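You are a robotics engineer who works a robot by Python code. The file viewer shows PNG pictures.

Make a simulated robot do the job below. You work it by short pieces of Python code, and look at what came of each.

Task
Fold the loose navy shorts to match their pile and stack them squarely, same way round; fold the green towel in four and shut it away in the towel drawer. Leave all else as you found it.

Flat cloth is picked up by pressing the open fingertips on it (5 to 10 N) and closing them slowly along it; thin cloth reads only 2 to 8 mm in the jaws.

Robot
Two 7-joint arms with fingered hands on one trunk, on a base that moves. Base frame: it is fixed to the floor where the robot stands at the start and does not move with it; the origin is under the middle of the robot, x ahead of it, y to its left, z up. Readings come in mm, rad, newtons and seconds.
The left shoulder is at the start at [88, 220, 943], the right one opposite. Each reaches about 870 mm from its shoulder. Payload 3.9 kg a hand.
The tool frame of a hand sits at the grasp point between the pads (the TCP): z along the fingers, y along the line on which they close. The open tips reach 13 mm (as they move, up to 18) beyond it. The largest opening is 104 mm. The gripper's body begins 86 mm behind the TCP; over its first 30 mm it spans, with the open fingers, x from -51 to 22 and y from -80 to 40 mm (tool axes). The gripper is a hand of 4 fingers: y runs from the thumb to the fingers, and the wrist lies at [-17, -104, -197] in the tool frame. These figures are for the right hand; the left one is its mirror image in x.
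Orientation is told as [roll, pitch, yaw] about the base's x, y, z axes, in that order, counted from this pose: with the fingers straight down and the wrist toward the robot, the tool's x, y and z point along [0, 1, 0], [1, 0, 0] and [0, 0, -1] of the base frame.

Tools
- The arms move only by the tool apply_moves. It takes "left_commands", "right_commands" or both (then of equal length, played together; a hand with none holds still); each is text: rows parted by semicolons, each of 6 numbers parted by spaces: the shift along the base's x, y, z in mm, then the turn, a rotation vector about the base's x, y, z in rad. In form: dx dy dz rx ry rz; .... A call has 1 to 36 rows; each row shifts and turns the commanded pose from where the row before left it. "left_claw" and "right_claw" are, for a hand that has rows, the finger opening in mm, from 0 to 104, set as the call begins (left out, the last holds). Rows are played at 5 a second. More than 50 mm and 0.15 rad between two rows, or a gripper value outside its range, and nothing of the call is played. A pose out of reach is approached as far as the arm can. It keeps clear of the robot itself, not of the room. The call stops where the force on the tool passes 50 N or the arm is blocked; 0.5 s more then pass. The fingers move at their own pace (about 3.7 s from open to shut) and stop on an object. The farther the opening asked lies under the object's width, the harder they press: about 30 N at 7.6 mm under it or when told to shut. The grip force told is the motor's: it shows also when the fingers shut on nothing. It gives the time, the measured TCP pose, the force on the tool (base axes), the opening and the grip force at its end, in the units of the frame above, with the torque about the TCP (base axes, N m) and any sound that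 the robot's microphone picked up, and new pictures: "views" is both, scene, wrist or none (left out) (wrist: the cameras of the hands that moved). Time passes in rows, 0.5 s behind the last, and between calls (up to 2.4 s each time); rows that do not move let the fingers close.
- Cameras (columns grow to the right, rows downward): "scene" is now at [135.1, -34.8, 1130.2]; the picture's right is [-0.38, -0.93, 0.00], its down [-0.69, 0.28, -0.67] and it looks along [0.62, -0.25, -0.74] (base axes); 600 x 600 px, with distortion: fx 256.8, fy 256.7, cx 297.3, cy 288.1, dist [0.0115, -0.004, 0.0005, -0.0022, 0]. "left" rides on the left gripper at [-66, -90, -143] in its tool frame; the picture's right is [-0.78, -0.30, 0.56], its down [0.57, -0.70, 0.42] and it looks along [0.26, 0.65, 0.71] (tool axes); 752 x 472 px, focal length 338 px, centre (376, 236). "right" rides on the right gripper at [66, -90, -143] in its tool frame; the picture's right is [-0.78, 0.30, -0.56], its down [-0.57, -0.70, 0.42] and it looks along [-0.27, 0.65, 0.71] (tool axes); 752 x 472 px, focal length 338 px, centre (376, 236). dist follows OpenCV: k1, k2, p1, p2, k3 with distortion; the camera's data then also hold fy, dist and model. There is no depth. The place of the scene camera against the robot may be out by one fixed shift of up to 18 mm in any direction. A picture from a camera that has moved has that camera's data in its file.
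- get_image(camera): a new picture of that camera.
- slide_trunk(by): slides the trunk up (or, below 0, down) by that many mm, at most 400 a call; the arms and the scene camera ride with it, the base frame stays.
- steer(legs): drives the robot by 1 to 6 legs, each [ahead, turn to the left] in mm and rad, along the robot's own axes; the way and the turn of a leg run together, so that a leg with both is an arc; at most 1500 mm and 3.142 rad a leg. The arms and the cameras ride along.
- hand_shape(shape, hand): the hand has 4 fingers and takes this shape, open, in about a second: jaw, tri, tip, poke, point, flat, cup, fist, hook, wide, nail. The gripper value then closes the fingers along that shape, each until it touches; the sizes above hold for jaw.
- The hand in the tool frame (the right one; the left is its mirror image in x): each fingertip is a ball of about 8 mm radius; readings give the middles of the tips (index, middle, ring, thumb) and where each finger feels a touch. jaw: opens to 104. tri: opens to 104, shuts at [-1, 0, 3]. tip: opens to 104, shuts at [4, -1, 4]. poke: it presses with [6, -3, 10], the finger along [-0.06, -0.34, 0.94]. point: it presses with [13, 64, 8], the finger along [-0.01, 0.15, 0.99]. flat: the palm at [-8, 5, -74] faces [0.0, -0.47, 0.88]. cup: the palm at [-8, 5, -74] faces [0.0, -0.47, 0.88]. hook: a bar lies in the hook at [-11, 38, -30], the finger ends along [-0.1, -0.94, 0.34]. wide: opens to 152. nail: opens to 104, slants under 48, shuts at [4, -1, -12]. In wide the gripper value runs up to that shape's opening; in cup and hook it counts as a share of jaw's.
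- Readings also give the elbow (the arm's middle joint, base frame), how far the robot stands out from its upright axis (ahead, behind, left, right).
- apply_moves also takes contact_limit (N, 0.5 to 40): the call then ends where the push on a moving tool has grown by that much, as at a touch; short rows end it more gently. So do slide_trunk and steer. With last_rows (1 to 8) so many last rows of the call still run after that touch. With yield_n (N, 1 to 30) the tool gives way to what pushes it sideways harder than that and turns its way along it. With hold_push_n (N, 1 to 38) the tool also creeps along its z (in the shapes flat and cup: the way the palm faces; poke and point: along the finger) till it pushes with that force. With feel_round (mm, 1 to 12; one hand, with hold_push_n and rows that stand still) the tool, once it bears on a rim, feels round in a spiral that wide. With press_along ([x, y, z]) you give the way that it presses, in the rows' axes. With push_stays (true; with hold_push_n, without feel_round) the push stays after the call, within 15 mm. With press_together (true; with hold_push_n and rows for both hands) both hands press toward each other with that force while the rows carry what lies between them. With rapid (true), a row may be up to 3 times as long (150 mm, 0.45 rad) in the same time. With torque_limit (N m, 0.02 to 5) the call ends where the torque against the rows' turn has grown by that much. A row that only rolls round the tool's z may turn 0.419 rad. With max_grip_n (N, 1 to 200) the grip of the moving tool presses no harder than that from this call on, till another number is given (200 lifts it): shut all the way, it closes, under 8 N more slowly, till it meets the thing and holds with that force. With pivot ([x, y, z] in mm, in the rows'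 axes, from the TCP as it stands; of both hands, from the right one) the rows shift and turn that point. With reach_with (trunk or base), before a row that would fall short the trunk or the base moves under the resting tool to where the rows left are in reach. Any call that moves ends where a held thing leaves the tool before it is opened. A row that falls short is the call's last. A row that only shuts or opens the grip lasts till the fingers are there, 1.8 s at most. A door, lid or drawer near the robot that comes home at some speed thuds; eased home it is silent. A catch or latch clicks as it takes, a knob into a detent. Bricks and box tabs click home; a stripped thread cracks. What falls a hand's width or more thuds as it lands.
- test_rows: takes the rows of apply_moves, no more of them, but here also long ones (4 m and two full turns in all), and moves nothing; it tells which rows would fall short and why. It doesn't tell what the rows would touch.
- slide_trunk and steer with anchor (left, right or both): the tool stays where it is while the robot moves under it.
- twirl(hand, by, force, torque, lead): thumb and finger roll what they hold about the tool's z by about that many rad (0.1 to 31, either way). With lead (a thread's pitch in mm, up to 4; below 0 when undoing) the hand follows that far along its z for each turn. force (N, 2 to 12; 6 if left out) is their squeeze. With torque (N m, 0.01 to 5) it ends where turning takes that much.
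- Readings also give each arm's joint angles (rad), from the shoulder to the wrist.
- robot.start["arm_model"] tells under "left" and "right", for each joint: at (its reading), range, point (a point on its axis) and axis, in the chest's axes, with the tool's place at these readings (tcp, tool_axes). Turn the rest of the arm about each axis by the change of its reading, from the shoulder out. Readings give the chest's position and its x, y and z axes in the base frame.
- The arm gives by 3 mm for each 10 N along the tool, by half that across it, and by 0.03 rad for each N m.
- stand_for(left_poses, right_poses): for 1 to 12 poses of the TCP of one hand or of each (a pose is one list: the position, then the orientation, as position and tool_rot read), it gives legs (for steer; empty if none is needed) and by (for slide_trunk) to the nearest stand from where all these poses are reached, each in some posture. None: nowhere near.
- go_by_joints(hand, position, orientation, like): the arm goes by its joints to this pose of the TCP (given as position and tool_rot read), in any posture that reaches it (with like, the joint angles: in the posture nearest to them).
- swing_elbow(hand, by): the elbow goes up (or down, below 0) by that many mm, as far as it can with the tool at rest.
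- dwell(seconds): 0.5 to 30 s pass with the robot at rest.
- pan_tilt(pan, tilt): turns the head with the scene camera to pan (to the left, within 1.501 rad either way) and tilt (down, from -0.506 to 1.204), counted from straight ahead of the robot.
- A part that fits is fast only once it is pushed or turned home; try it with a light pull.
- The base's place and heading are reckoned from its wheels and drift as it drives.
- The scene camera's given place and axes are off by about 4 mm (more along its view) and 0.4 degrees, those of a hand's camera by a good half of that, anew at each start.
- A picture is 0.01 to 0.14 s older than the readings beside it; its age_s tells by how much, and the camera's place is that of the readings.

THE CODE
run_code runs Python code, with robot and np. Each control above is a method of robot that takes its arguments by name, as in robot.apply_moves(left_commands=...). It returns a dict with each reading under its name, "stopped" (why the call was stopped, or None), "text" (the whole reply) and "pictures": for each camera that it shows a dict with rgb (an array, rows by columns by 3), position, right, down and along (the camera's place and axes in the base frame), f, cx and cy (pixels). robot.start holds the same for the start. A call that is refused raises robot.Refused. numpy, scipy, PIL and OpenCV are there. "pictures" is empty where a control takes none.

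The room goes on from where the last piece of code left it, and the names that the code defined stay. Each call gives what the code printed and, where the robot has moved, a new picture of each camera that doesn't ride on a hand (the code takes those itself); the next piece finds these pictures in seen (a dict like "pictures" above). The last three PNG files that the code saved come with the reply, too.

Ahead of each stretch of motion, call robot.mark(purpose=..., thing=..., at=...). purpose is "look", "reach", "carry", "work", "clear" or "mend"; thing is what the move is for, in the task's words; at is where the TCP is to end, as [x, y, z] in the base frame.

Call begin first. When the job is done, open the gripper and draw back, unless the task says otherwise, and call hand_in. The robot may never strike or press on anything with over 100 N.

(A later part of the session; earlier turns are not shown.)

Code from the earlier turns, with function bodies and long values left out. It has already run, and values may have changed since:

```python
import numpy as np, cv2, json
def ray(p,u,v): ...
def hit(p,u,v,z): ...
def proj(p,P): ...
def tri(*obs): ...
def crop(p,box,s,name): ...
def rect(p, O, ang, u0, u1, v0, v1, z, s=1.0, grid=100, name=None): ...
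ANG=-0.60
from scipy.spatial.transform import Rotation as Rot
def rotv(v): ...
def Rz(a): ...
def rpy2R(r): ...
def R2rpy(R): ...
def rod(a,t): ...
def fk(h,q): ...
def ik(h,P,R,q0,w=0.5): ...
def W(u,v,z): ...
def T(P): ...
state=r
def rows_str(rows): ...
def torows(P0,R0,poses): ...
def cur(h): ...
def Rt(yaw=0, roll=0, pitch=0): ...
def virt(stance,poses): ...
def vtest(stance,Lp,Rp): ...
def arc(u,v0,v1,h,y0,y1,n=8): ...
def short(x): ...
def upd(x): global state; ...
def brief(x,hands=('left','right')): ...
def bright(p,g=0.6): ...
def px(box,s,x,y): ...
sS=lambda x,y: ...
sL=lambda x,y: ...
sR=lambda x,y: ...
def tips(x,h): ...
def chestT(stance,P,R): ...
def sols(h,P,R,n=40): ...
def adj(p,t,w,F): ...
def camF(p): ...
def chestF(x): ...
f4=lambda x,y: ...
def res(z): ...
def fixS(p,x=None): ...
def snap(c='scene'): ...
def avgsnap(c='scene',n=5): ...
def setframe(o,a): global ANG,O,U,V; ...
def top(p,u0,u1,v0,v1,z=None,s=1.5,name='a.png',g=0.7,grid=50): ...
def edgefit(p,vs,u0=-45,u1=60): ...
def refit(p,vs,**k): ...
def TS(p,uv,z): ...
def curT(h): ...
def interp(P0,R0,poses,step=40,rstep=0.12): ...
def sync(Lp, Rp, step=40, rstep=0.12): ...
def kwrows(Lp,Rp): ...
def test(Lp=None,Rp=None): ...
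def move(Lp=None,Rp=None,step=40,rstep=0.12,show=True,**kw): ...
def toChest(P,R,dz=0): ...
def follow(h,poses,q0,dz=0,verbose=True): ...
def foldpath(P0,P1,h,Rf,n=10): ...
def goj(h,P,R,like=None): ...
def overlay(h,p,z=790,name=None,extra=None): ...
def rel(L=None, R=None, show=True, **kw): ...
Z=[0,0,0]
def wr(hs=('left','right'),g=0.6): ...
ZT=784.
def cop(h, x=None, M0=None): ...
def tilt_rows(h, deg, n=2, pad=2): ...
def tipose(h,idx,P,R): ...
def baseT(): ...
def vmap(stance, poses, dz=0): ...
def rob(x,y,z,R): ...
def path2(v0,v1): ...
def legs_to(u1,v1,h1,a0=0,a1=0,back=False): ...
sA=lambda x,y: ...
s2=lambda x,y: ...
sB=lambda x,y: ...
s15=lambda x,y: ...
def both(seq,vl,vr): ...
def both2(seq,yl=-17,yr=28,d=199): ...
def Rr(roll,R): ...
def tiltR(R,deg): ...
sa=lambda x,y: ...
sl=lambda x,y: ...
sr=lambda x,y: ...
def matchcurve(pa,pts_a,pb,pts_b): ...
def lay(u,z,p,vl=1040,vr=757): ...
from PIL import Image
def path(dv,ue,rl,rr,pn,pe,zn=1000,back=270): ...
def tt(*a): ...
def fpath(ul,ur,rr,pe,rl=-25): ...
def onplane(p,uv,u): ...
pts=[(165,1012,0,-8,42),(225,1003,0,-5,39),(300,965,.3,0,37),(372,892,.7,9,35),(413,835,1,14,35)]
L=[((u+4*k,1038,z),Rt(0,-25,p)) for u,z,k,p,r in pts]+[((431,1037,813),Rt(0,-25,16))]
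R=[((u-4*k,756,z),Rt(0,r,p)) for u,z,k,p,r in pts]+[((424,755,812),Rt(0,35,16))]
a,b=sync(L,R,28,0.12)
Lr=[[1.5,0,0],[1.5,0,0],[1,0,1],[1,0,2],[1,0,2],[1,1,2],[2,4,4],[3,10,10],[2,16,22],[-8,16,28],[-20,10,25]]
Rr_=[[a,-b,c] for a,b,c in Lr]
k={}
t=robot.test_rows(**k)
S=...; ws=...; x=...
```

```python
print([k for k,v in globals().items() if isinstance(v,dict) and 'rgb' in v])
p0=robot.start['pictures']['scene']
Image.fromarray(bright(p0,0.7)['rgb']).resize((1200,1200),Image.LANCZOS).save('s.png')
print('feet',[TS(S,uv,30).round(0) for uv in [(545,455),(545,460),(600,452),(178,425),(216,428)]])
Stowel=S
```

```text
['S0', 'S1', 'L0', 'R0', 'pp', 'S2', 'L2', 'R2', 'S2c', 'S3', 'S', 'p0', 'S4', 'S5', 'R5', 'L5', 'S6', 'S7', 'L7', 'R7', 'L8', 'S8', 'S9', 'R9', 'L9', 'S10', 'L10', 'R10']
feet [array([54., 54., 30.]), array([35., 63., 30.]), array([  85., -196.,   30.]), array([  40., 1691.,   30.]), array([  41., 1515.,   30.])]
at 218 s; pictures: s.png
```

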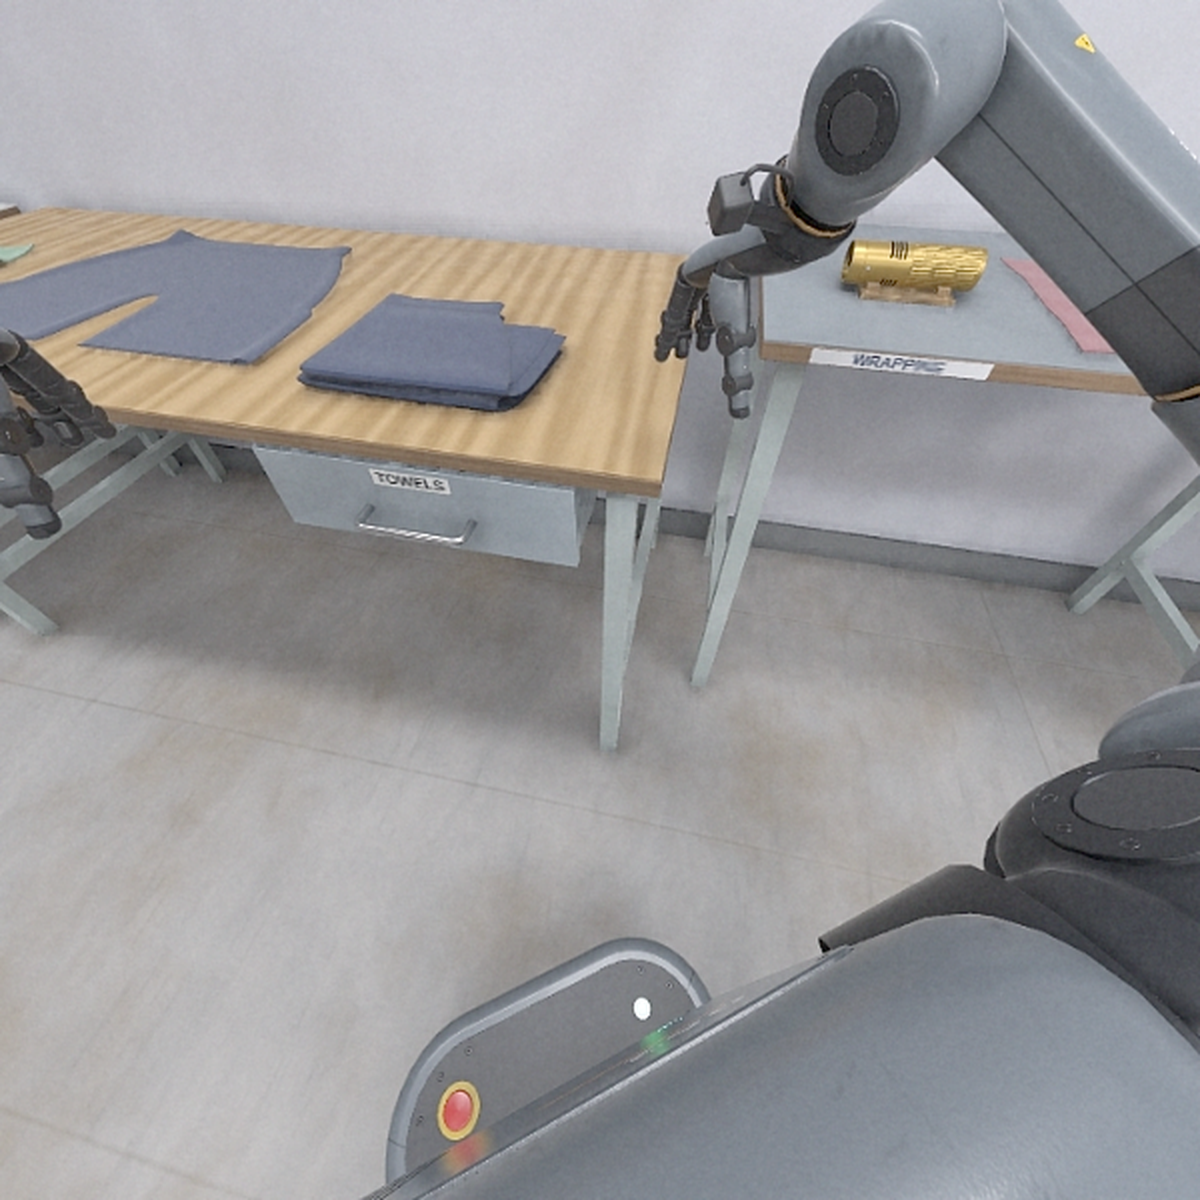

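```python
qL0=[1.0,0.4,-1.0,1.4,0.6,-1.3,1.0];qR0=[1.0,0.4,-1.0,1.4,0.6,-1.3,1.0]
def chk(st,Lp,Rp,dz=0,qL=qL0,qR=qR0):
    print('stance',st,dz)
    if Lp: print(' L');follow('left',vmap(st,Lp),qL,dz)
    if Rp: print(' R');follow('right',vmap(st,Rp),qR,dz)
np.set_printoptions(precision=0,suppress=True)
# Z pinch
for st in [(-200,1200,-45),(-180,1150,-45)]:
    chk(st,[((426,897,900),Rt(-90)),((426,897,797),Rt(-90)),((426,897,1000),Rt(-90))],[((231,897,900),Rt(-90)),((231,897,797),Rt(-90)),((231,897,1000),Rt(-90))],-60)
# X pinch
for st in [(-220,720,35),(-200,700,45)]:
    chk(st,[((231,897,900),Rt(90)),((231,897,797),Rt(90)),((231,897,1000),Rt(90))],[((426,897,900),Rt(90)),((426,897,797),Rt(90)),((426,897,1000),Rt(90))],-60)
# drape and handle
for st in [(-220,720,-90),(-220,720,-75)]:
    chk(st,[((-90,400,900),Rt(-90)),((-90,370,780),Rt(-90)),((-90,230,675),Rr(0,Rt(-90)))],[((-285,400,900),Rt(-90)),((-285,370,780),Rt(-90)),((-285,230,675),Rt(-90)),((-150,325,760),Rt(0,0,-50)),((-45,325,687),Rt(0,0,-50)),((-400,325,687),Rt(0,0,-50))],-60)
np.set_printoptions(precision=1,suppress=True)
```

```text
stance (-200, 1200, -45) -60
 L
[ 431. 1341.  900.] [ 0.72  0.88 -0.46  1.61  1.25 -1.24 -0.24] e0.1 [  47. 1540. 1017.]
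[ 431. 1341.  797.] [ 0.62  0.79 -0.53  1.49  1.18 -1.07 -0.34] e0.0 [  34. 1527.  983.]
[ 431. 1341. 1000.] [ 0.87  0.93 -0.4   1.61  1.34 -1.4  -0.17] e0.0 [  67. 1540. 1059.]
 R
[ 288. 1208.  900.] [ 1.41  0.28 -1.36  1.66  0.96 -1.98  2.36] e0.1 [ 133.  928. 1101.]
[ 288. 1208.  797.] [ 1.3   0.21 -1.53  1.53  0.85 -1.81  2.4 ] e0.0 [ 122.  937. 1059.]
[ 288. 1208. 1000.] [ 1.7   0.38 -1.34  1.7   1.27 -1.98  2.36] e0.0 [ 135.  927. 1193.]
stance (-180, 1150, -45) -60
 L
[ 382. 1364.  900.] [ 0.53  0.95 -0.32  1.81  1.25 -1.28 -0.21] e0.1 [   4. 1567. 1003.]
[ 382. 1364.  797.] [ 0.43  0.86 -0.41  1.71  1.15 -1.11 -0.31] e0.0 [ -13. 1554.  969.]
[ 382. 1364. 1000.] [ 0.69  1.01 -0.26  1.82  1.37 -1.44 -0.14] e0.0 [  29. 1570. 1043.]
 R
[ 239. 1231.  900.] [ 1.51  0.25 -1.43  1.75  1.12 -1.98  2.54] e0.1 [ 135.  945. 1126.]
[ 239. 1231.  797.] [ 1.4   0.17 -1.61  1.63  0.99 -1.82  2.57] e0.0 [ 126.  956. 1081.]
[ 239. 1231. 1000.] [ 1.78  0.34 -1.37  1.78  1.4  -1.98  2.52] e0.0 [ 130.  945. 1214.]
stance (-220, 720, 35) -60
 L
[ 232. 1006.  900.] [ 1.59  0.2  -1.45  1.65  1.27 -1.98  2.69] e0.1 [ 145. 1282. 1143.]
[ 232. 1006.  797.] [ 1.47  0.1  -1.63  1.53  1.15 -1.82  2.71] e0.0 [ 136. 1269. 1096.]
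[ 232. 1006. 1000.] [ 1.86  0.29 -1.41  1.67  1.54 -1.98  2.65] e0.0 [ 135. 1283. 1230.]
 R
[388. 888. 900.] [ 0.66  0.86 -0.36  1.65  1.32 -1.34 -0.42] e0.1 [   7.  716. 1005.]
[388. 888. 797.] [ 0.56  0.78 -0.44  1.54  1.25 -1.18 -0.54] e0.0 [ -8. 729. 972.]
[ 388.  888. 1000.] [ 0.82  0.91 -0.31  1.66  1.42 -1.49 -0.33] e0.0 [  30.  713. 1047.]
stance (-200, 700, 45) -60
 L
[204. 955. 900.] [ 1.58  0.06 -1.43  1.6   1.18 -1.98  2.58] e0.1 [ 133. 1247. 1130.]
[204. 955. 797.] [ 1.46 -0.03 -1.62  1.47  1.07 -1.81  2.61] e0.0 [ 121. 1236. 1085.]
[ 204.  955. 1000.] [ 1.86  0.16 -1.36  1.62  1.45 -1.98  2.55] e0.0 [ 127. 1248. 1219.]
 R
[336. 812. 900.] [ 0.38  0.92 -0.1   1.84  1.27 -1.39 -0.34] e0.1 [-60. 688. 983.]
[336. 812. 797.] [ 0.28  0.84 -0.2   1.74  1.17 -1.21 -0.46] e0.0 [-78. 704. 952.]
[ 336.  812. 1000.] [ 0.54  1.   -0.04  1.85  1.38 -1.54 -0.24] e0.0 [ -32.  679. 1023.]
stance (-220, 720, -90) -60
 L
[  91. 1255.  900.] [-0.5  -0.37 -0.91  2.48 -0.94 -1.69  0.05] e36.4 [-258. 1229.  890.]
[ 121. 1254.  780.] [-0.73 -0.21 -0.68  2.41 -0.57 -1.21  0.09] e0.0 [-320. 1270.  903.]
[ 261. 1248.  675.] [-0.21 -0.21 -0.31  1.83 -0.38 -1.06  0.21] e0.0 [-188. 1291.  851.]
 R
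[  83. 1060.  900.] [-0.73 -0.37 -1.15  2.48 -1.02 -1.52  0.11] e5.1 [-312. 1063.  920.]
[ 113. 1059.  780.] [-0.78 -0.29 -0.85  2.29 -0.77 -1.16  0.2 ] e0.0 [-330. 1039.  916.]
[ 253. 1054.  675.] [-0.21 -0.31 -0.4   1.73 -0.54 -1.03  0.31] e0.0 [-195. 1013.  860.]
[ 163. 1192.  760.] [-0.13 -0.37 -0.01  1.81  1.16 -1.69 -1.48] e0.1 [-173. 1017.  861.]
[ 167. 1297.  687.] [-0.02 -0.37 -0.15  1.41  1.17 -1.38 -1.69] e0.0 [-146. 1020.  864.]
[154. 942. 687.] [ 0.02  0.15  0.34  1.43  1.62 -1.92 -1.66] e0.0 [-142.  859.  848.]
stance (-220, 720, -75) -60
 L
[ 110. 1167.  900.] [-0.43 -0.31 -0.98  2.48 -0.7  -1.69 -0.01] e0.4 [-249. 1246.  879.]
[ 139. 1158.  780.] [-0.53 -0.19 -0.8   2.26 -0.53 -1.29  0.07] e0.0 [-278. 1279.  878.]
[ 273. 1117.  675.] [-0.06 -0.25 -0.49  1.62 -0.37 -1.05  0.21] e0.0 [-149. 1274.  854.]
 R
[ 53. 980. 900.] [ 1.31  0.88 -1.47  2.48  1.15 -1.98  2.15] e124.0 [  90.  760. 1125.]
[ 81. 972. 780.] [-0.6   0.3  -0.75  2.48 -0.63 -1.38  0.81] e0.7 [-333.  864.  890.]
[215. 930. 675.] [-0.23  0.27 -0.49  1.97 -0.33 -1.17  0.83] e0.0 [-222.  850.  852.]
[ 164. 1087.  760.] [ 0.03  0.89 -0.86  1.76 -0.37  0.66  0.86] e0.1 [-155.  701.  933.]
[ 195. 1188.  687.] [ 0.18  0.52 -1.    1.39 -0.39  0.63  0.74] e0.0 [-107.  789.  877.]
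[ 91. 848. 687.] [-0.16  1.09 -0.75  1.31 -0.2   1.33  0.62] e0.0 [-200.  667.  979.]
at 218 s; pictures: none, as the robot has not moved
```

```python
stD=(-230,860,-85);stP=(-225,1160,-42)
def Rh(p=-50,r=0): return Rr(0,Rt(0,0,p))@rotv([0,np.radians(r),0])
def seq(stD,stP,dz,p=-50,r=0):
    H=Rt(0,0,p)@rotv([0,np.radians(r),0])
    R=vmap(stD,[((-290,400,960),Rt(-45,0,-25)),((-150,335,775),H),((-45,325,687),H),((-380,325,687),H),((-440,350,780),H),((-300,400,960),Rt(-60,0,-15))],dz)
    R+=vmap(stP,[((231,897,880),Rt(-90)),((231,897,797),Rt(-90)),((231,897,960),Rt(-90))],dz)
    R+=vmap(stD,[((-285,380,960),Rt(-90)),((-285,360,780),Rt(-90)),((-285,220,675),Rt(-90))],dz)
    L=vmap(stP,[((426,897,950),Rt(-90)),((426,897,797),Rt(-90)),((426,897,960),Rt(-90))],dz)
    L+=vmap(stD,[((-90,380,960),Rt(-90)),((-90,360,780),Rt(-90)),((-90,220,675),Rt(-90))],dz)
    return L,R
print(Rt(0,0,-50)@rotv([0,np.radians(20),0]))
for dz in (0,-80):
  for r in (0,-25,25):
    L,R=seq(stD,stP,dz,-50,r);print('dz',dz,'r',r)
    try: test(None,R)
    except Exception as e: print(e)
  test(L,None)
```

```text
[[-0.3  0.6  0.7]
 [ 0.9  0.   0.3]
 [ 0.2  0.8 -0.6]]
dz 0 r 0
test: {'right': 'row 3, 4, 7, 8, 9, 10 (row 3: the arm is stretched; short by 40.0 mm and 0.0 rad; another posture of the arm reaches the last pose; with reach_with the robot looks for a place from which the rows are in reach)'}
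dz 0 r -25
test: {'right': 'row 7, 8, 9, 10 (row 7: the arm would meet the other arm; short by 84.0 mm and 0.454 rad; another posture of the arm reaches the last pose; with reach_with the robot looks for a place from which the rows are in reach)'}
dz 0 r 25
test: {'right': 'row 2, 3, 4, 5, 7, 8, 9, 10 (row 2: the arm is stretched; short by 10.0 mm and 0.052 rad; another posture of the arm reaches the last pose; with reach_with the robot looks for a place from which the rows are in reach)'}
test: ok
dz -80 r 0
test: {'right': 'row 7, 8, 9, 10 (row 7: the arm would meet the other arm; short by 101.0 mm and 0.541 rad; another posture of the arm reaches the last pose; with reach_with the robot looks for a place from which the rows are in reach)'}
dz -80 r -25
test: {'right': "row 7, 8, 9, 10 (row 7: the arm would meet the robot's body; short by 101.0 mm and 0.541 rad; another posture of the arm reaches the last pose; with reach_with the robot looks for a place from which the rows are in reach)"}
dz -80 r 25
test: {'right': 'row 3, 4, 5, 6, 7, 8, 9, 10 (row 3: the arm is stretched; short by 81.0 mm and 0.0 rad; another posture of the arm reaches the last pose; with reach_with the robot looks for a place from which the rows are in reach)'}
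test: ok
at 218 s; pictures: scene
```

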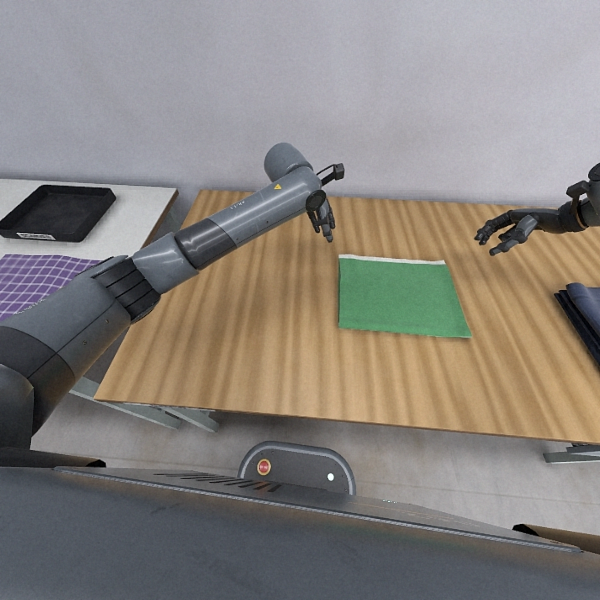

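```python
def seq2(stD,stP,dz,p=-50,r=-20,un=231,uf=426,lift=(960,0)):
    H=Rt(0,0,p)@rotv([0,np.radians(r),0])
    R=vmap(stD,[((-330,380,960),Rt(-45,0,-25)),((-150,360,775),H),((-45,325,687),H),((-380,325,687),H),((-440,350,780),H),((-330,380,960),Rt(-60,0,-15))],dz)
    Rl=Rt(-90,-lift[1],0)
    R+=vmap(stP,[((un,897,880),Rt(-90)),((un,897,797),Rt(-90)),((un,897,lift[0]),Rl)],dz)
    R+=vmap(stD,[((-285,340,960),Rl),((-285,340,780),Rt(-90)),((-285,200,675),Rt(-90,15))],dz)
    park=vmap(stP,[((uf,897,950),Rt(-90))],dz)
    L=park*6+vmap(stP,[((uf,897,880),Rt(-90)),((uf,897,797),Rt(-90)),((uf,897,lift[0]),Rl)],dz)
    L+=vmap(stD,[((-90,340,960),Rl),((-90,340,780),Rt(-90)),((-90,200,675),Rt(-90,15))],dz)
    return L,R
for stD,stP,dz,r in [((-230,840,-85),(-225,1160,-42),0,-20),((-230,840,-85),(-225,1200,-45),0,-20),((-230,840,-85),(-200,1240,-52),0,-20),((-230,840,-85),(-225,1200,-45),-50,-10)]:
    L,R=seq2(stD,stP,dz,-50,r);print(stD,stP,dz,r);test(L,R)
```

```text
(-230, 840, -85) (-225, 1160, -42) 0 -20
test: {'right': "row 7 (row 7: the arm would meet the robot's body; short by 19.0 mm and 0.087 rad; another posture of the arm reaches the last pose; with reach_with the robot looks for a place from which the rows are in reach)"}
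(-230, 840, -85) (-225, 1200, -45) 0 -20
test: ok
(-230, 840, -85) (-200, 1240, -52) 0 -20
test: ok
(-230, 840, -85) (-225, 1200, -45) -50 -10
test: {'right': "row 7 (row 7: the arm would meet the robot's body; short by 37.0 mm and 0.175 rad; another posture of the arm reaches the last pose; with reach_with the robot looks for a place from which the rows are in reach)"}
at 218 s; pictures: scene
```

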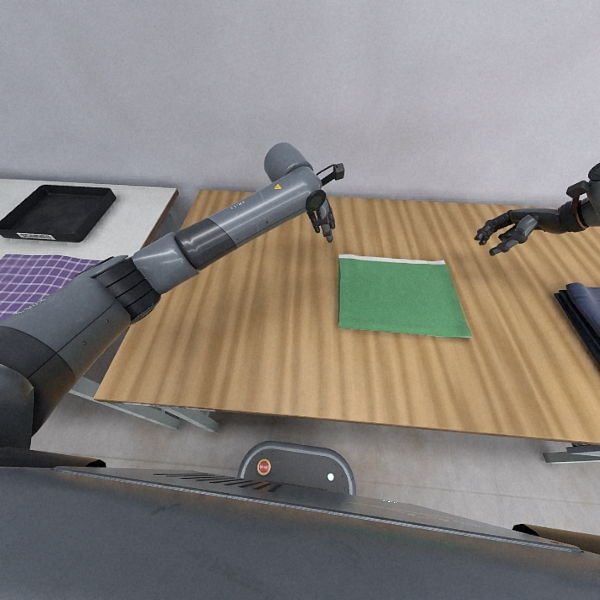

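```python
stD=(-232,840,-89.5);stP=(-225,1220,-47)
L,R=seq2(stD,stP,0,-50,-20);x=test(L,R)
if not short(x):
    robot.mark(purpose='reach',thing='towel drawer',at=W(-45,325,687).tolist())
    x=move([L[0]],[R[0]],step=45,rstep=0.14,right_claw=44,left_claw=80)
    u0,v0,h0=baseT()
    x=upd(robot.steer(legs=[[0,float(np.radians(-89.5-h0))],[float(v0-840),0]]));brief(x)
    S=avgsnap('scene',4)
    Image.fromarray(bright(S,0.8)['rgb']).resize((1200,1200),Image.LANCZOS).save('s.png')
```

```text
test: ok
t 221.4 stopped: None
left T [ 456.  1368.4  948.7] rpyT [ -0.2   0.  -45. ] F [-0.  -0.3  0.5] w 81.2 g 0.1 q [0.815, 0.951, -0.6, 1.466, 1.372, -1.127, -0.29] elb [  56.  1547.1 1105.9]
right T [ 222.2 1017.8  960. ] rpyT [ 18.4 -17.3  39.5] F [ 0.1  0.3 -0.3] w 43.4 g 0.0 q [0.087, 1.063, -0.302, 2.391, 1.244, -0.82, 0.175] elb [-134.7  663.9 1046.9]
base [-233.9 1136.7] -2.1 chest z 1192.2
left joints allow a turn about the tool's z of : [0.873, -2.793]
right joints allow a turn about the tool's z of : [2.269, -3.491]
t 227.6 stopped: None
left T [  3.2 153.4 948.4] rpyT [  -0.3    0.1 -134.1] F [-0.6  0.1 -0.1] w 81.2 g 0.0 q [0.815, 0.951, -0.6, 1.468, 1.372, -1.131, -0.288] elb [ 174.   556.5 1105.8]
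right T [-351.5  380.3  959.7] rpyT [ 18.5 -17.3 -49.5] F [ 0.5 -0.1 -0.3] w 43.4 g 0.0 q [0.087, 1.063, -0.304, 2.391, 1.243, -0.82, 0.175] elb [-711.5  731.9 1046.8]
base [-237.9  843.6] -91.0 chest z 1192.2
at 228 s; pictures: scene, s.png
```

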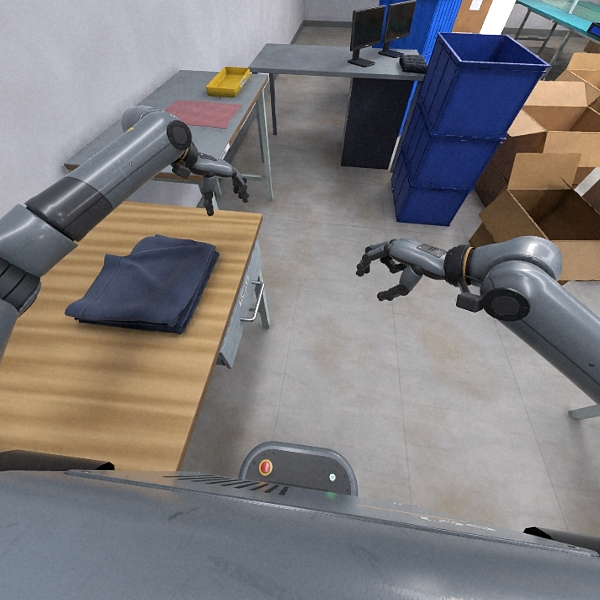

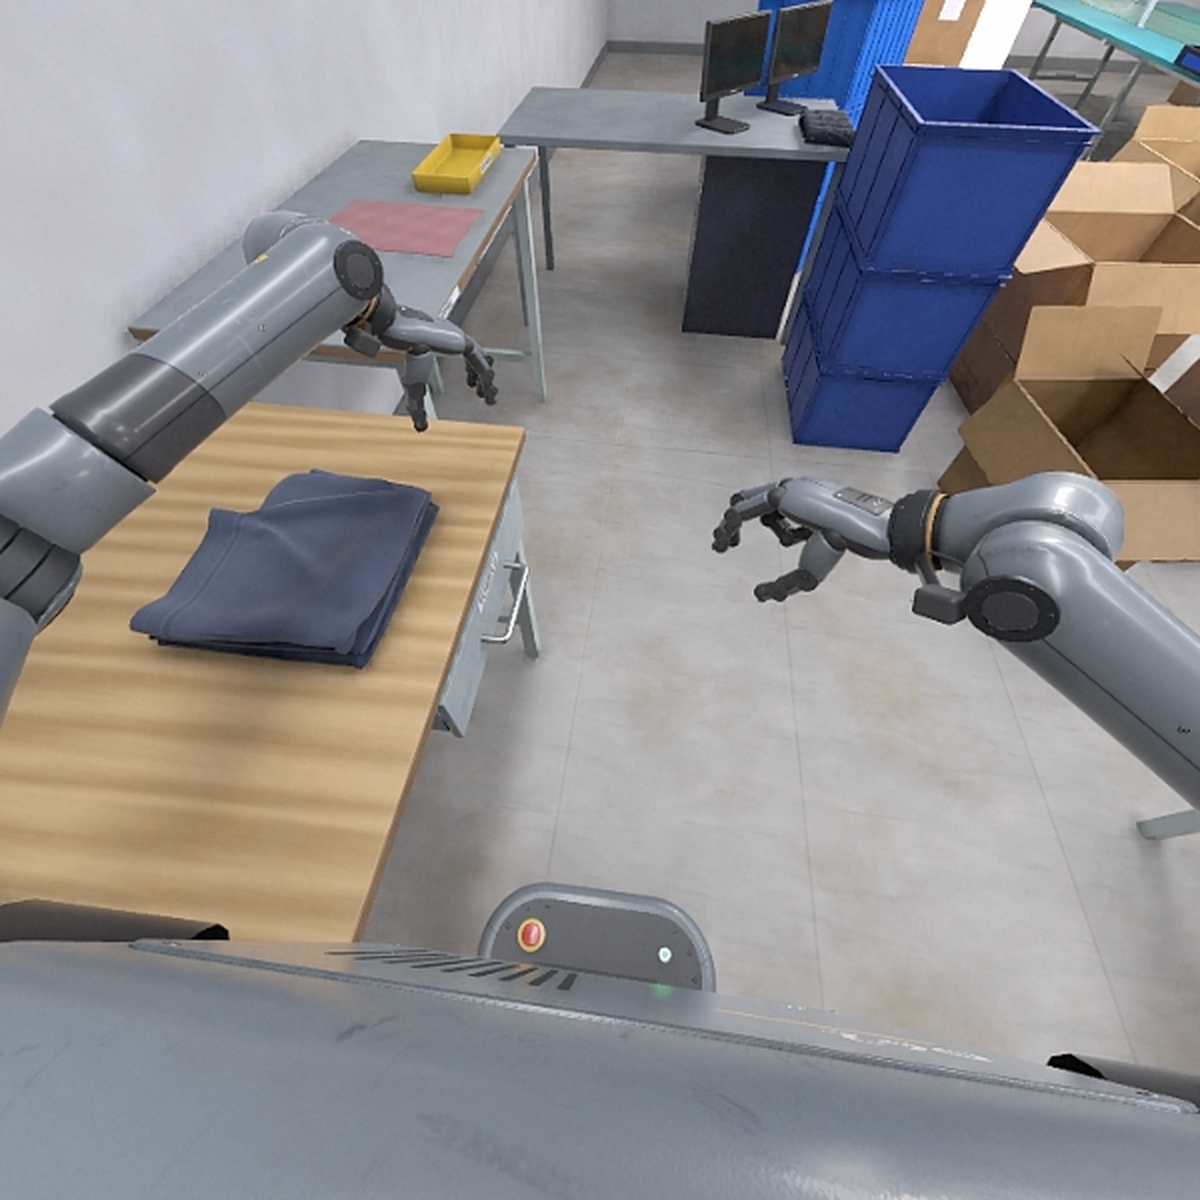

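```python
ws=wr(('right',))
top(S,-150,450,-80,800,z=ZT,s=1.3,name='a.png')
bx=(205,230,285,380);crop(bright(S,0.8),bx,8,'b.png')
```

```text
at 228 s; pictures: r.png, a.png, b.png
```

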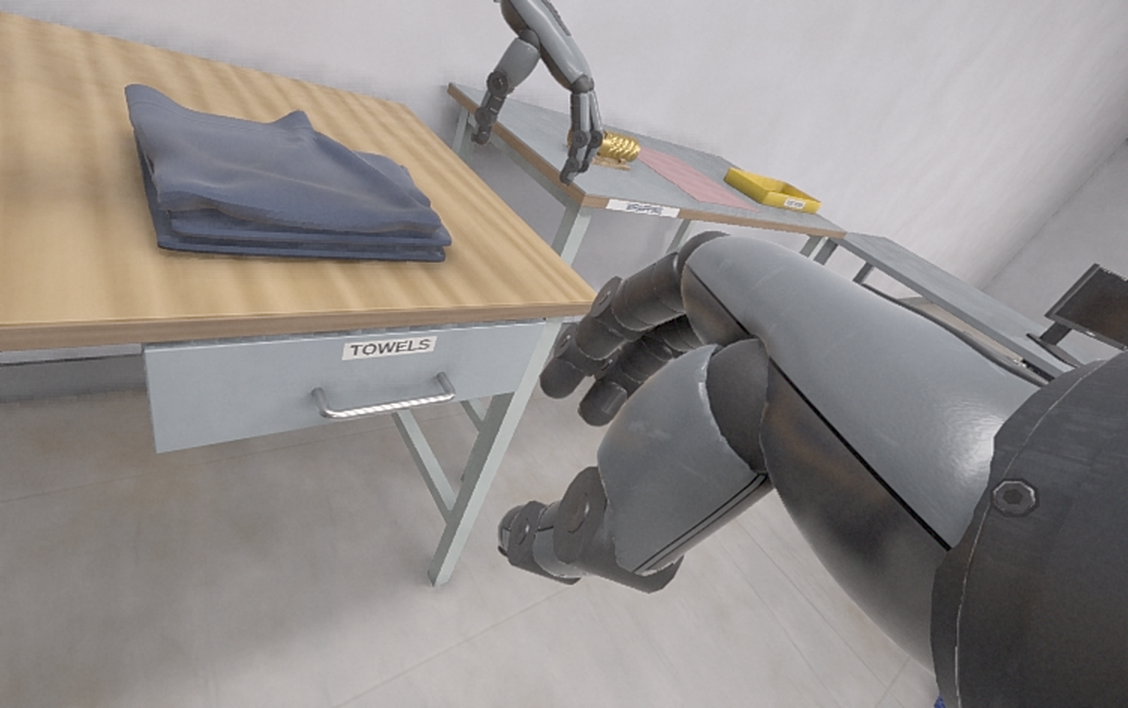

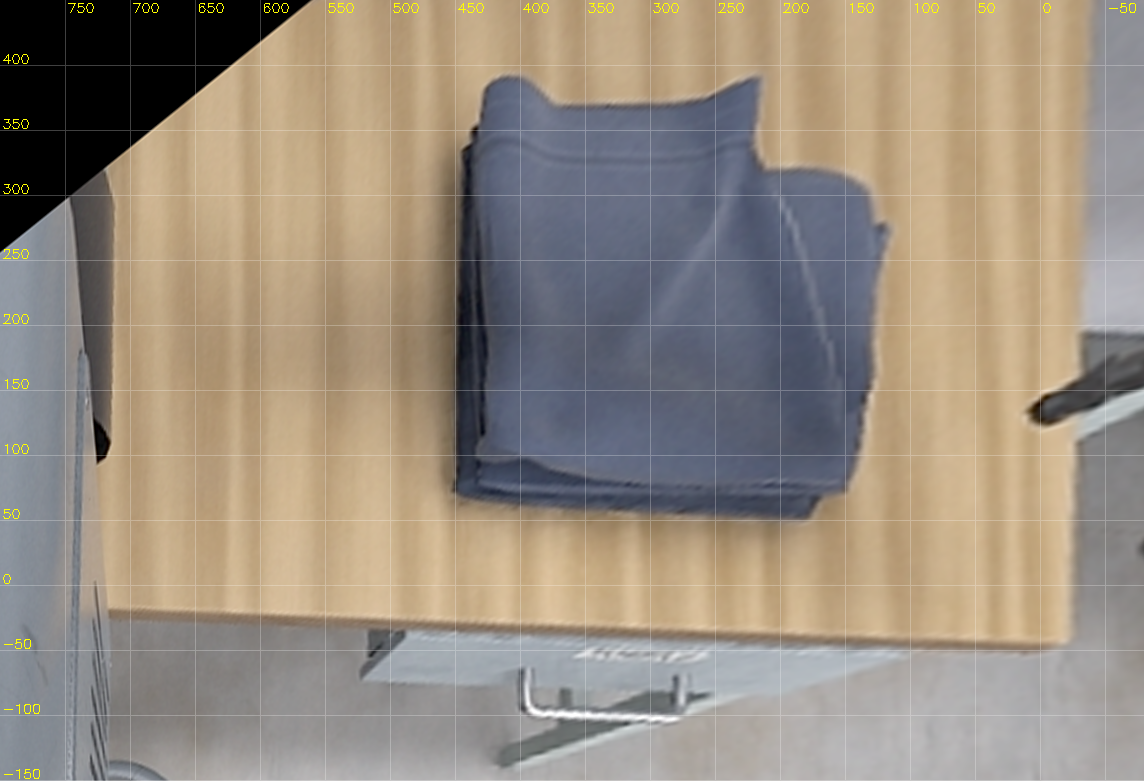

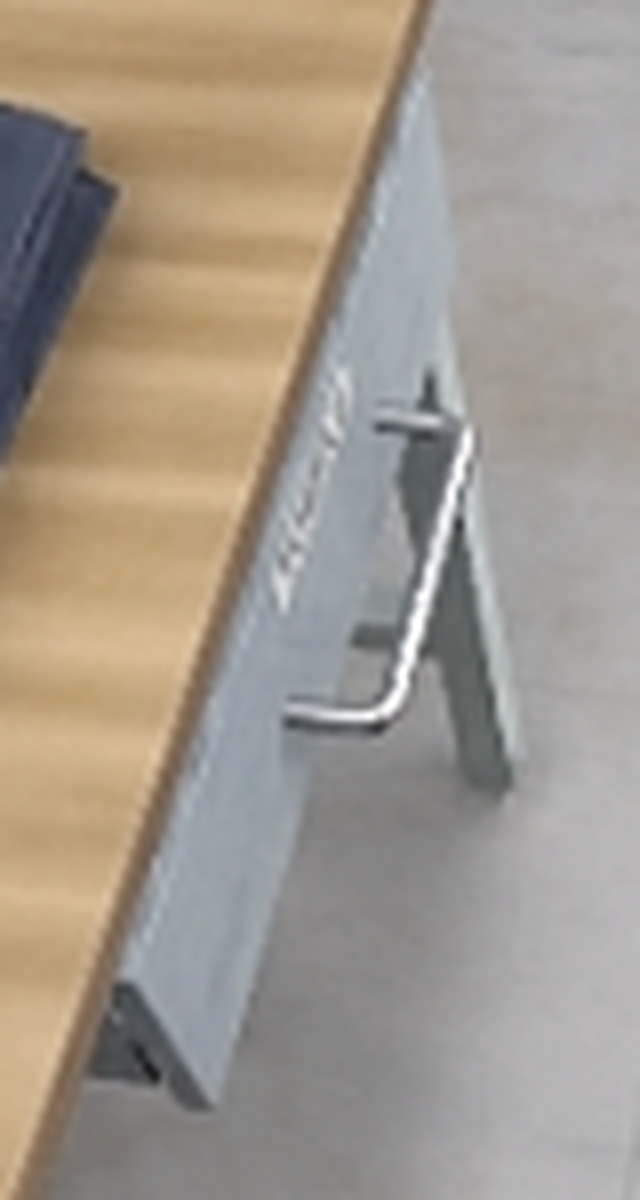

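```python
def g2(x,y,u1=450,v1=800,s=1.3): return (u1-y/s,v1-x/s)
e1=g2(110,609);e2=g2(1040,642);c=g2(1071,642)
k=(e1[0]-e2[0])/(e1[1]-e2[1]);print(e1,e2,c,np.degrees(k))
setframe(W(e2[0]+k*(c[1]-e2[1]),c[1],0),ANG-np.arctan(k))
print(baseT())
Rw=ws['right'];bx=(205,230,285,380)
for n,a,b in [('bar L end',(388,712),(326,413)),('bar R end',(466,430),(452,395)),('foot L',(287,712),(316,393)),('foot R',(378,417),(441,376)),('front top L',(131,980),(144,346)),('front bot L',(216,1106),(157,452))]:
    print(n,tt((S,*px(bx,8,*a)),(Rw,*s15(*b))))
print('edge by wrist',[TS(Rw,s15(x,y),ZT) for x,y in [(10,324),(300,313),(580,302)]])
```

```text
(-18.461538461538453, 715.3846153846154) (-43.84615384615381, 0.0) (-43.84615384615381, -23.84615384615381) 2.033076047238403
(np.float64(-223.88943461322165), np.float64(860.0152047058579), np.float64(-89.0162971013881))
bar L end (array([-45.3, 372.2, 701.9]), [np.float64(0.5055748419633102), np.float64(0.5055748419634609)])
bar R end (array([-45.7, 239.9, 699.5]), [np.float64(0.3245170712669026), np.float64(0.32451707126683255)])
foot L (array([ -4.8, 370.2, 689.4]), [np.float64(0.033875732740049985), np.float64(0.03387573274012817)])
foot R (array([ -7.3, 234.6, 693.5]), [np.float64(0.1011939299636009), np.float64(0.1011939299635612)])
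front top L (array([ -3.8, 501.6, 761.9]), [np.float64(2.062206281648201), np.float64(2.0622062816481663)])
front bot L (array([ -4.5, 500.3, 639. ]), [np.float64(1.6348037595240235), np.float64(1.634803759524034)])
edge by wrist [array([  2.6, 567.6, 784. ]), array([  3.9, 389.9, 784. ]), array([  7.2,  49.3, 784. ])]
at 228 s; pictures: none, as the robot has not moved
```

```python
H=Rt(0,0,-50)@rotv([0,np.radians(-20),0]);print(H)
bar=np.array([-46,308,696.])
pre=bar-55*H[:,2]
P0,R0_=curT('right')
mid=np.array([-190,365,800.])
x=test(None,[(mid,H),(pre,H),(bar+3*H[:,2],H),(bar+[-350,0,0],H)])
if not short(x):
    robot.mark(purpose='reach',thing='towel drawer',at=W(*bar).tolist())
    x=move(None,[(mid,H),(pre,H)],step=40,right_claw=36)
    ws=wr(('right',));S=avgsnap('scene',3)
    crop(bright(S,0.8),(205,230,345,380),7,'b.png')
```

```text
[[ 0.3  0.6  0.7]
 [ 0.9  0.  -0.3]
 [-0.2  0.8 -0.6]]
test: ok
t 230.5 stopped: None
right T [-86.6 328.8 729.6] rpyT [-20.3 -50.1   0.2] F [0.2 0.1 0.5] w 35.1 g 0.0 q [0.339, 0.08, -0.449, 1.108, 1.958, -0.829, -2.053] elb [-447.3  659.2  928. ]
base [-224.   860.1] -89.0 chest z 1192.2
right joints allow a turn about the tool's z of : [2.443, -6.283]
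at 231 s; pictures: scene, r.png, b.png
```

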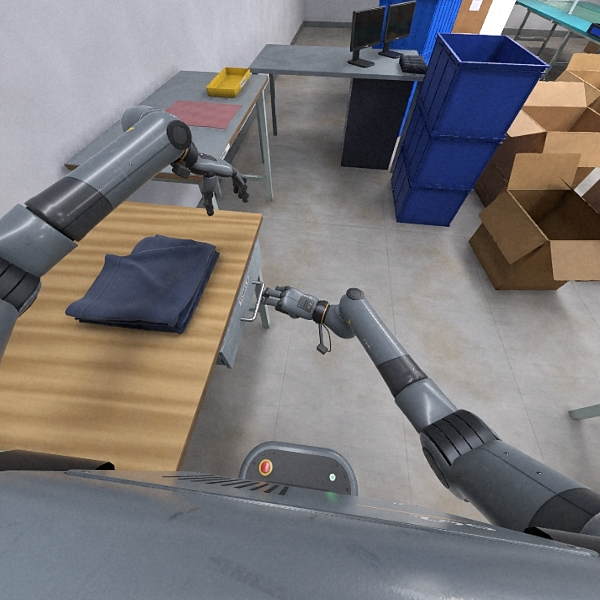

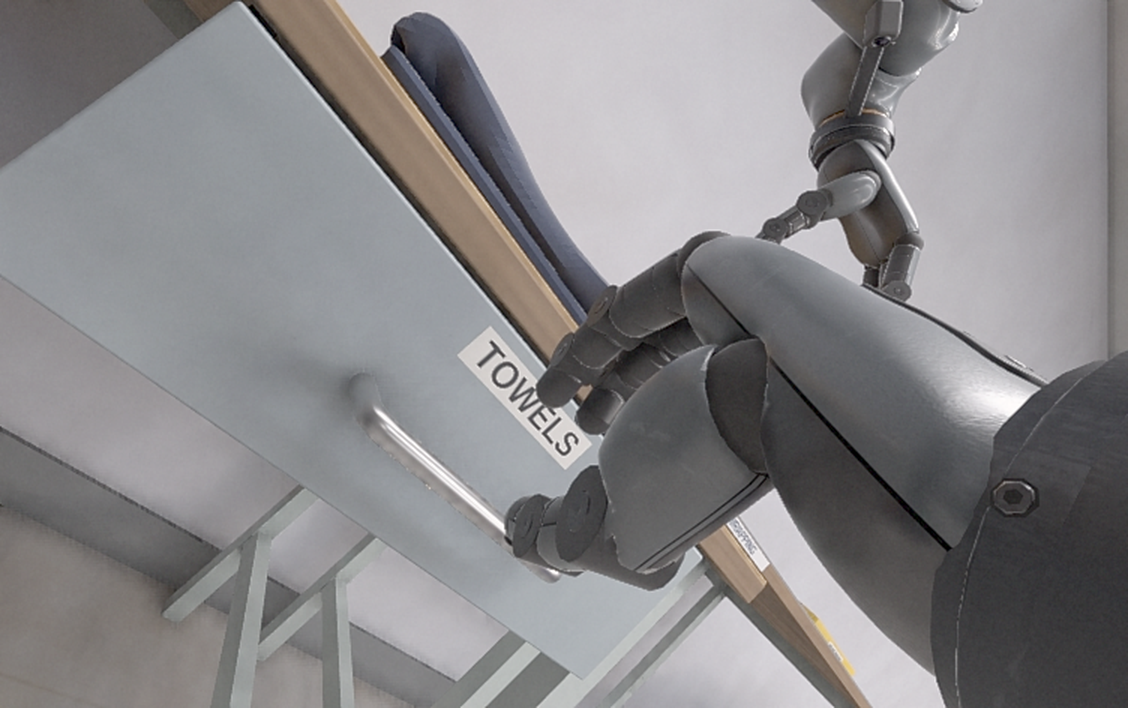

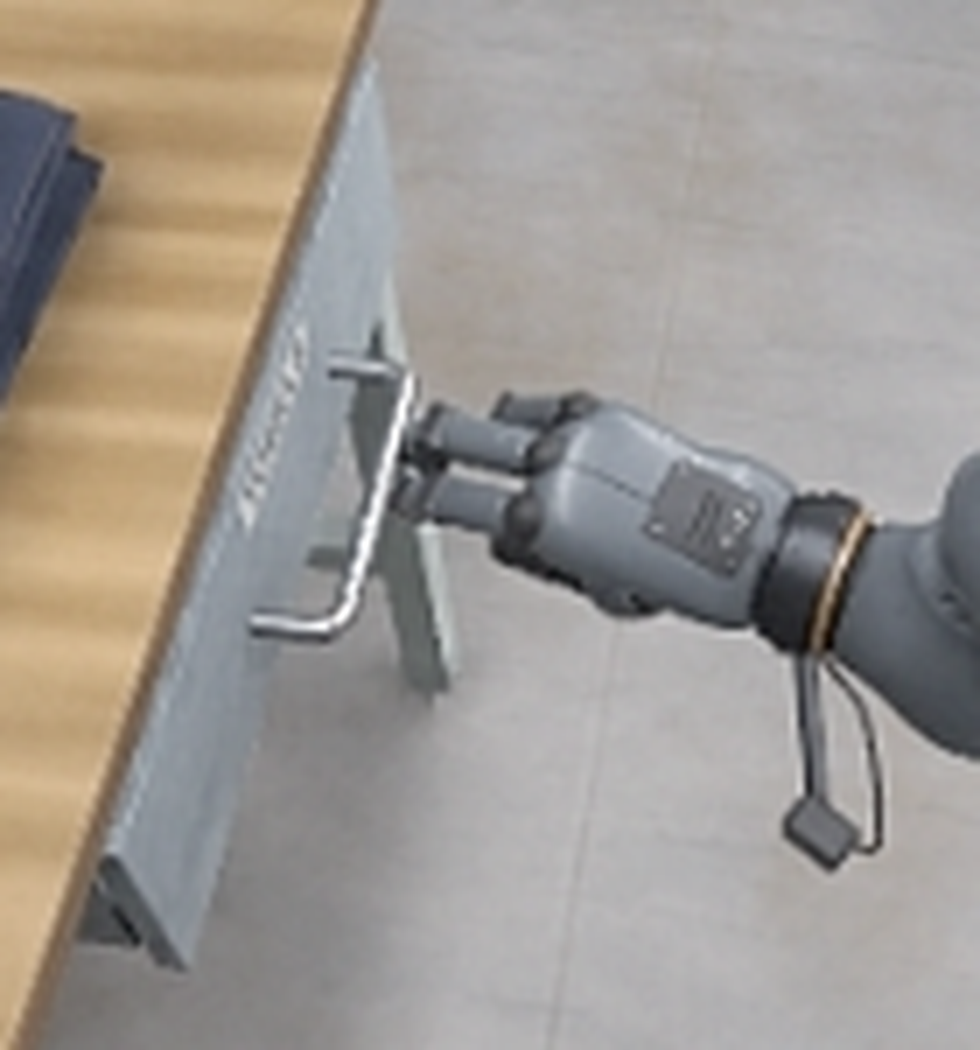

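```python
R2=ws['right']
print('foot L',tt((R2,*s15(364,390)),(Rw,*s15(316,393))),tt((R2,*s15(364,390)),(S,*px(bx,8,287,712))))
print('top L',tt((R2,*s15(240,3)),(Rw,*s15(144,346))))
# bar as the meet of planes through each camera
def plane(p,a,b):
    o=T(p['position']);A=TS(p,a,0 if True else 0);B=TS(p,b,0);n=np.cross(A-o,B-o);n/=np.linalg.norm(n);return n,n@o
pl=[plane(R2,s15(395,440),s15(495,528)),plane(Rw,s15(345,414),s15(435,399)),plane(S,px(bx,8,402,685),px(bx,8,458,465))]
for i,j in[(0,1),(0,2)]:
    A=np.array([pl[i][0],pl[j][0],[0,1,0]]);print([np.linalg.solve(A,[pl[i][1],pl[j][1],v]) for v in(270,308,345)])
print([T(t) for t in tips(state,'right')])
```

```text
foot L (array([  0.4, 366.6, 683.6]), [np.float64(1.8092141130126007), np.float64(1.8092141130124129)]) (array([ -3.2, 366.8, 684. ]), [np.float64(0.958476868567445), np.float64(0.9584768685672924)])
top L (array([  8.8, 499.4, 753.1]), [np.float64(0.35605298268526947), np.float64(0.35605298268510766)])
[array([-32.6, 270. , 682.9]), array([-33.6, 308. , 683.6]), array([-34.5, 345. , 684.2])]
[array([-42.9, 270. , 685.4]), array([-43.3, 308. , 685.9]), array([-43.7, 345. , 686.4])]
[array([-64.6, 335.4, 745. ]), array([-70.2, 317. , 749.5]), array([-137.2,  319.4,  763.8]), array([-102.2,  327.8,  707.2])]
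at 231 s; pictures: none, as the robot has not moved
```

```python
bar=np.array([-39,307,685.])
x=move(None,[(bar-25*H[:,2],H),(bar+2*H[:,2],H)],step=14,contact_limit=8)
if not x['stopped']:
    x=rel(None,[Z]*6,right_claw=0)
    print(x['right_fingertips'],{k:v for k,v in x.items() if 'touch' in k})
ws=wr(('right',))
```

```text
t 233.5 stopped: None
right T [-46.3 310.6 692.2] rpyT [-20.  -50.1  -0.3] F [ 0.2 -0.1  0.3] w 35.1 g 0.1 q [0.693, -0.225, 0.237, 0.375, 1.59, -1.061, -2.419] elb [-361.3  588.4  985.8]
base [-224.   860.1] -89.0 chest z 1191.5
right hand out of reach, approached as far as the arm can : row 6 (row 6: the arm is stretched; short by 14.0 mm and 0.0 rad)
right joints allow a turn about the tool's z of : [0.0, 0.0]
t 236.1 stopped: None
right T [-46.4 310.6 693.1] rpyT [-20.  -50.2  -0.2] F [ 0.3 -0.2  1.5] w 0.0 g 3.6 q [0.686, -0.227, 0.23, 0.389, 1.59, -1.061, -2.41] elb [-361.8  590.3  985.1]
base [-224.   860.1] -89.0 chest z 1191.5
left_mean force : [-0.33, 0.28, 0.12]
right_mean force : [0.1, -0.41, 0.88]
right_touch : [[7.5, 2.3, 7.3], None, None, None]
right joints allow a turn about the tool's z of : [0.0, 0.0]
[[6.9, 5.6, 3.8], [-10.9, 3.2, 3.5], [-30.0, -6.0, -59.2], [0.2, -7.2, 3.1]] {'right_touch': [[7.5, 2.3, 7.3], None, None, None]}
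at 236 s; pictures: scene, r.png
```

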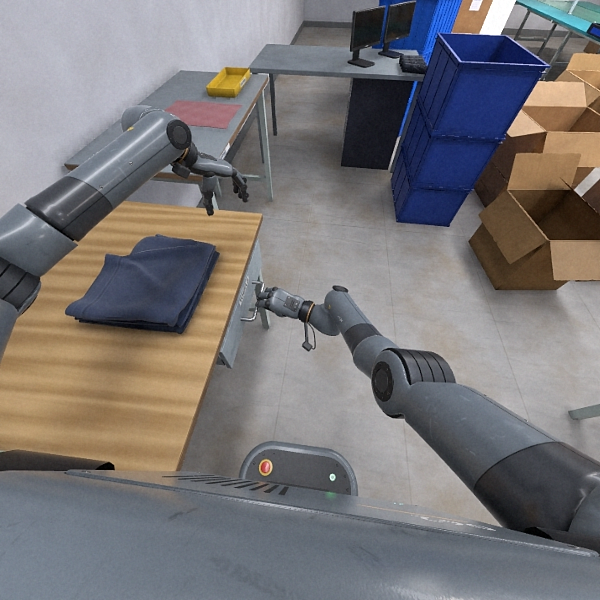

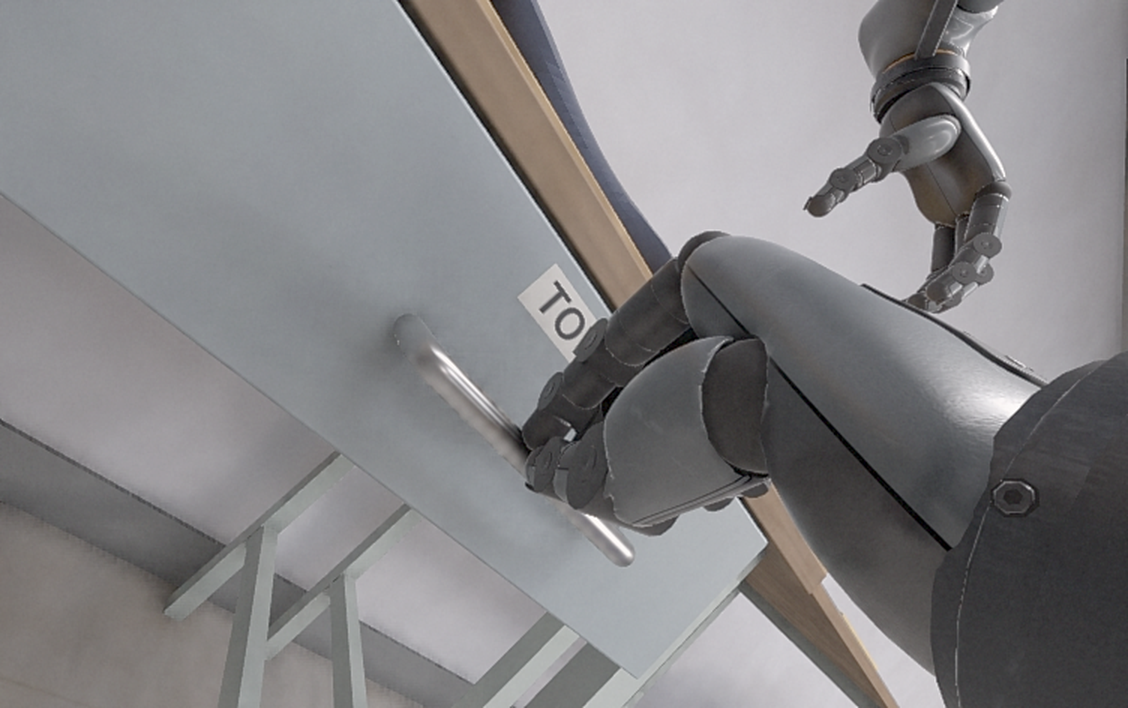

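```python
robot.mark(purpose='mend',thing='towel drawer',at=W(-36,312,682).tolist())
x=upd(robot.slide_trunk(by=-40,anchor='right'));brief(x)
bar=np.array([-38,312,683.5])
t=test(None,[(bar+3*H[:,2],H),(bar+[-350,0,0],H)])
if not short(t):
    x=rel(None,[Z]*3,right_claw=32,show=False)
    x=move(None,[(bar+3*H[:,2],H)],step=8,contact_limit=8)
    P,_=curT('right')
    if not x['stopped'] and np.linalg.norm(P-bar-3*H[:,2])<3:
        x=rel(None,[Z]*6,right_claw=0)
        print(x['right_fingertips'])
ws=wr(('right',))
```

```text
t 236.6 stopped: None
left T [ 41.5 180.  949.3] rpyT [  -0.2    0.1 -132. ] F [-0.5 -0.2  0.1] w 81.2 g 0.1 q [0.817, 0.951, -0.6, 1.468, 1.372, -1.133, -0.288] elb [ 198.6  588.6 1105.9]
right T [-46.3 310.6 693. ] rpyT [-20.  -50.2  -0.3] F [ 0.1 -0.1  1.9] w 0.0 g 3.2 q [0.686, -0.227, 0.23, 0.389, 1.59, -1.061, -2.41] elb [-361.8  590.3  985.1]
base [-224.   860.1] -89.0 chest z 1191.5
right_touch : [[6.5, 1.0, 6.7], None, None, None]
right hand out of reach, approached as far as the arm can : row 1
test: {'right': 'row 1 (row 1: the arm is stretched; short by 15.0 mm and 0.0 rad; another posture of the arm reaches the last pose; with reach_with the robot looks for a place from which the rows are in reach)'}
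at 237 s; pictures: scene, r.png
```

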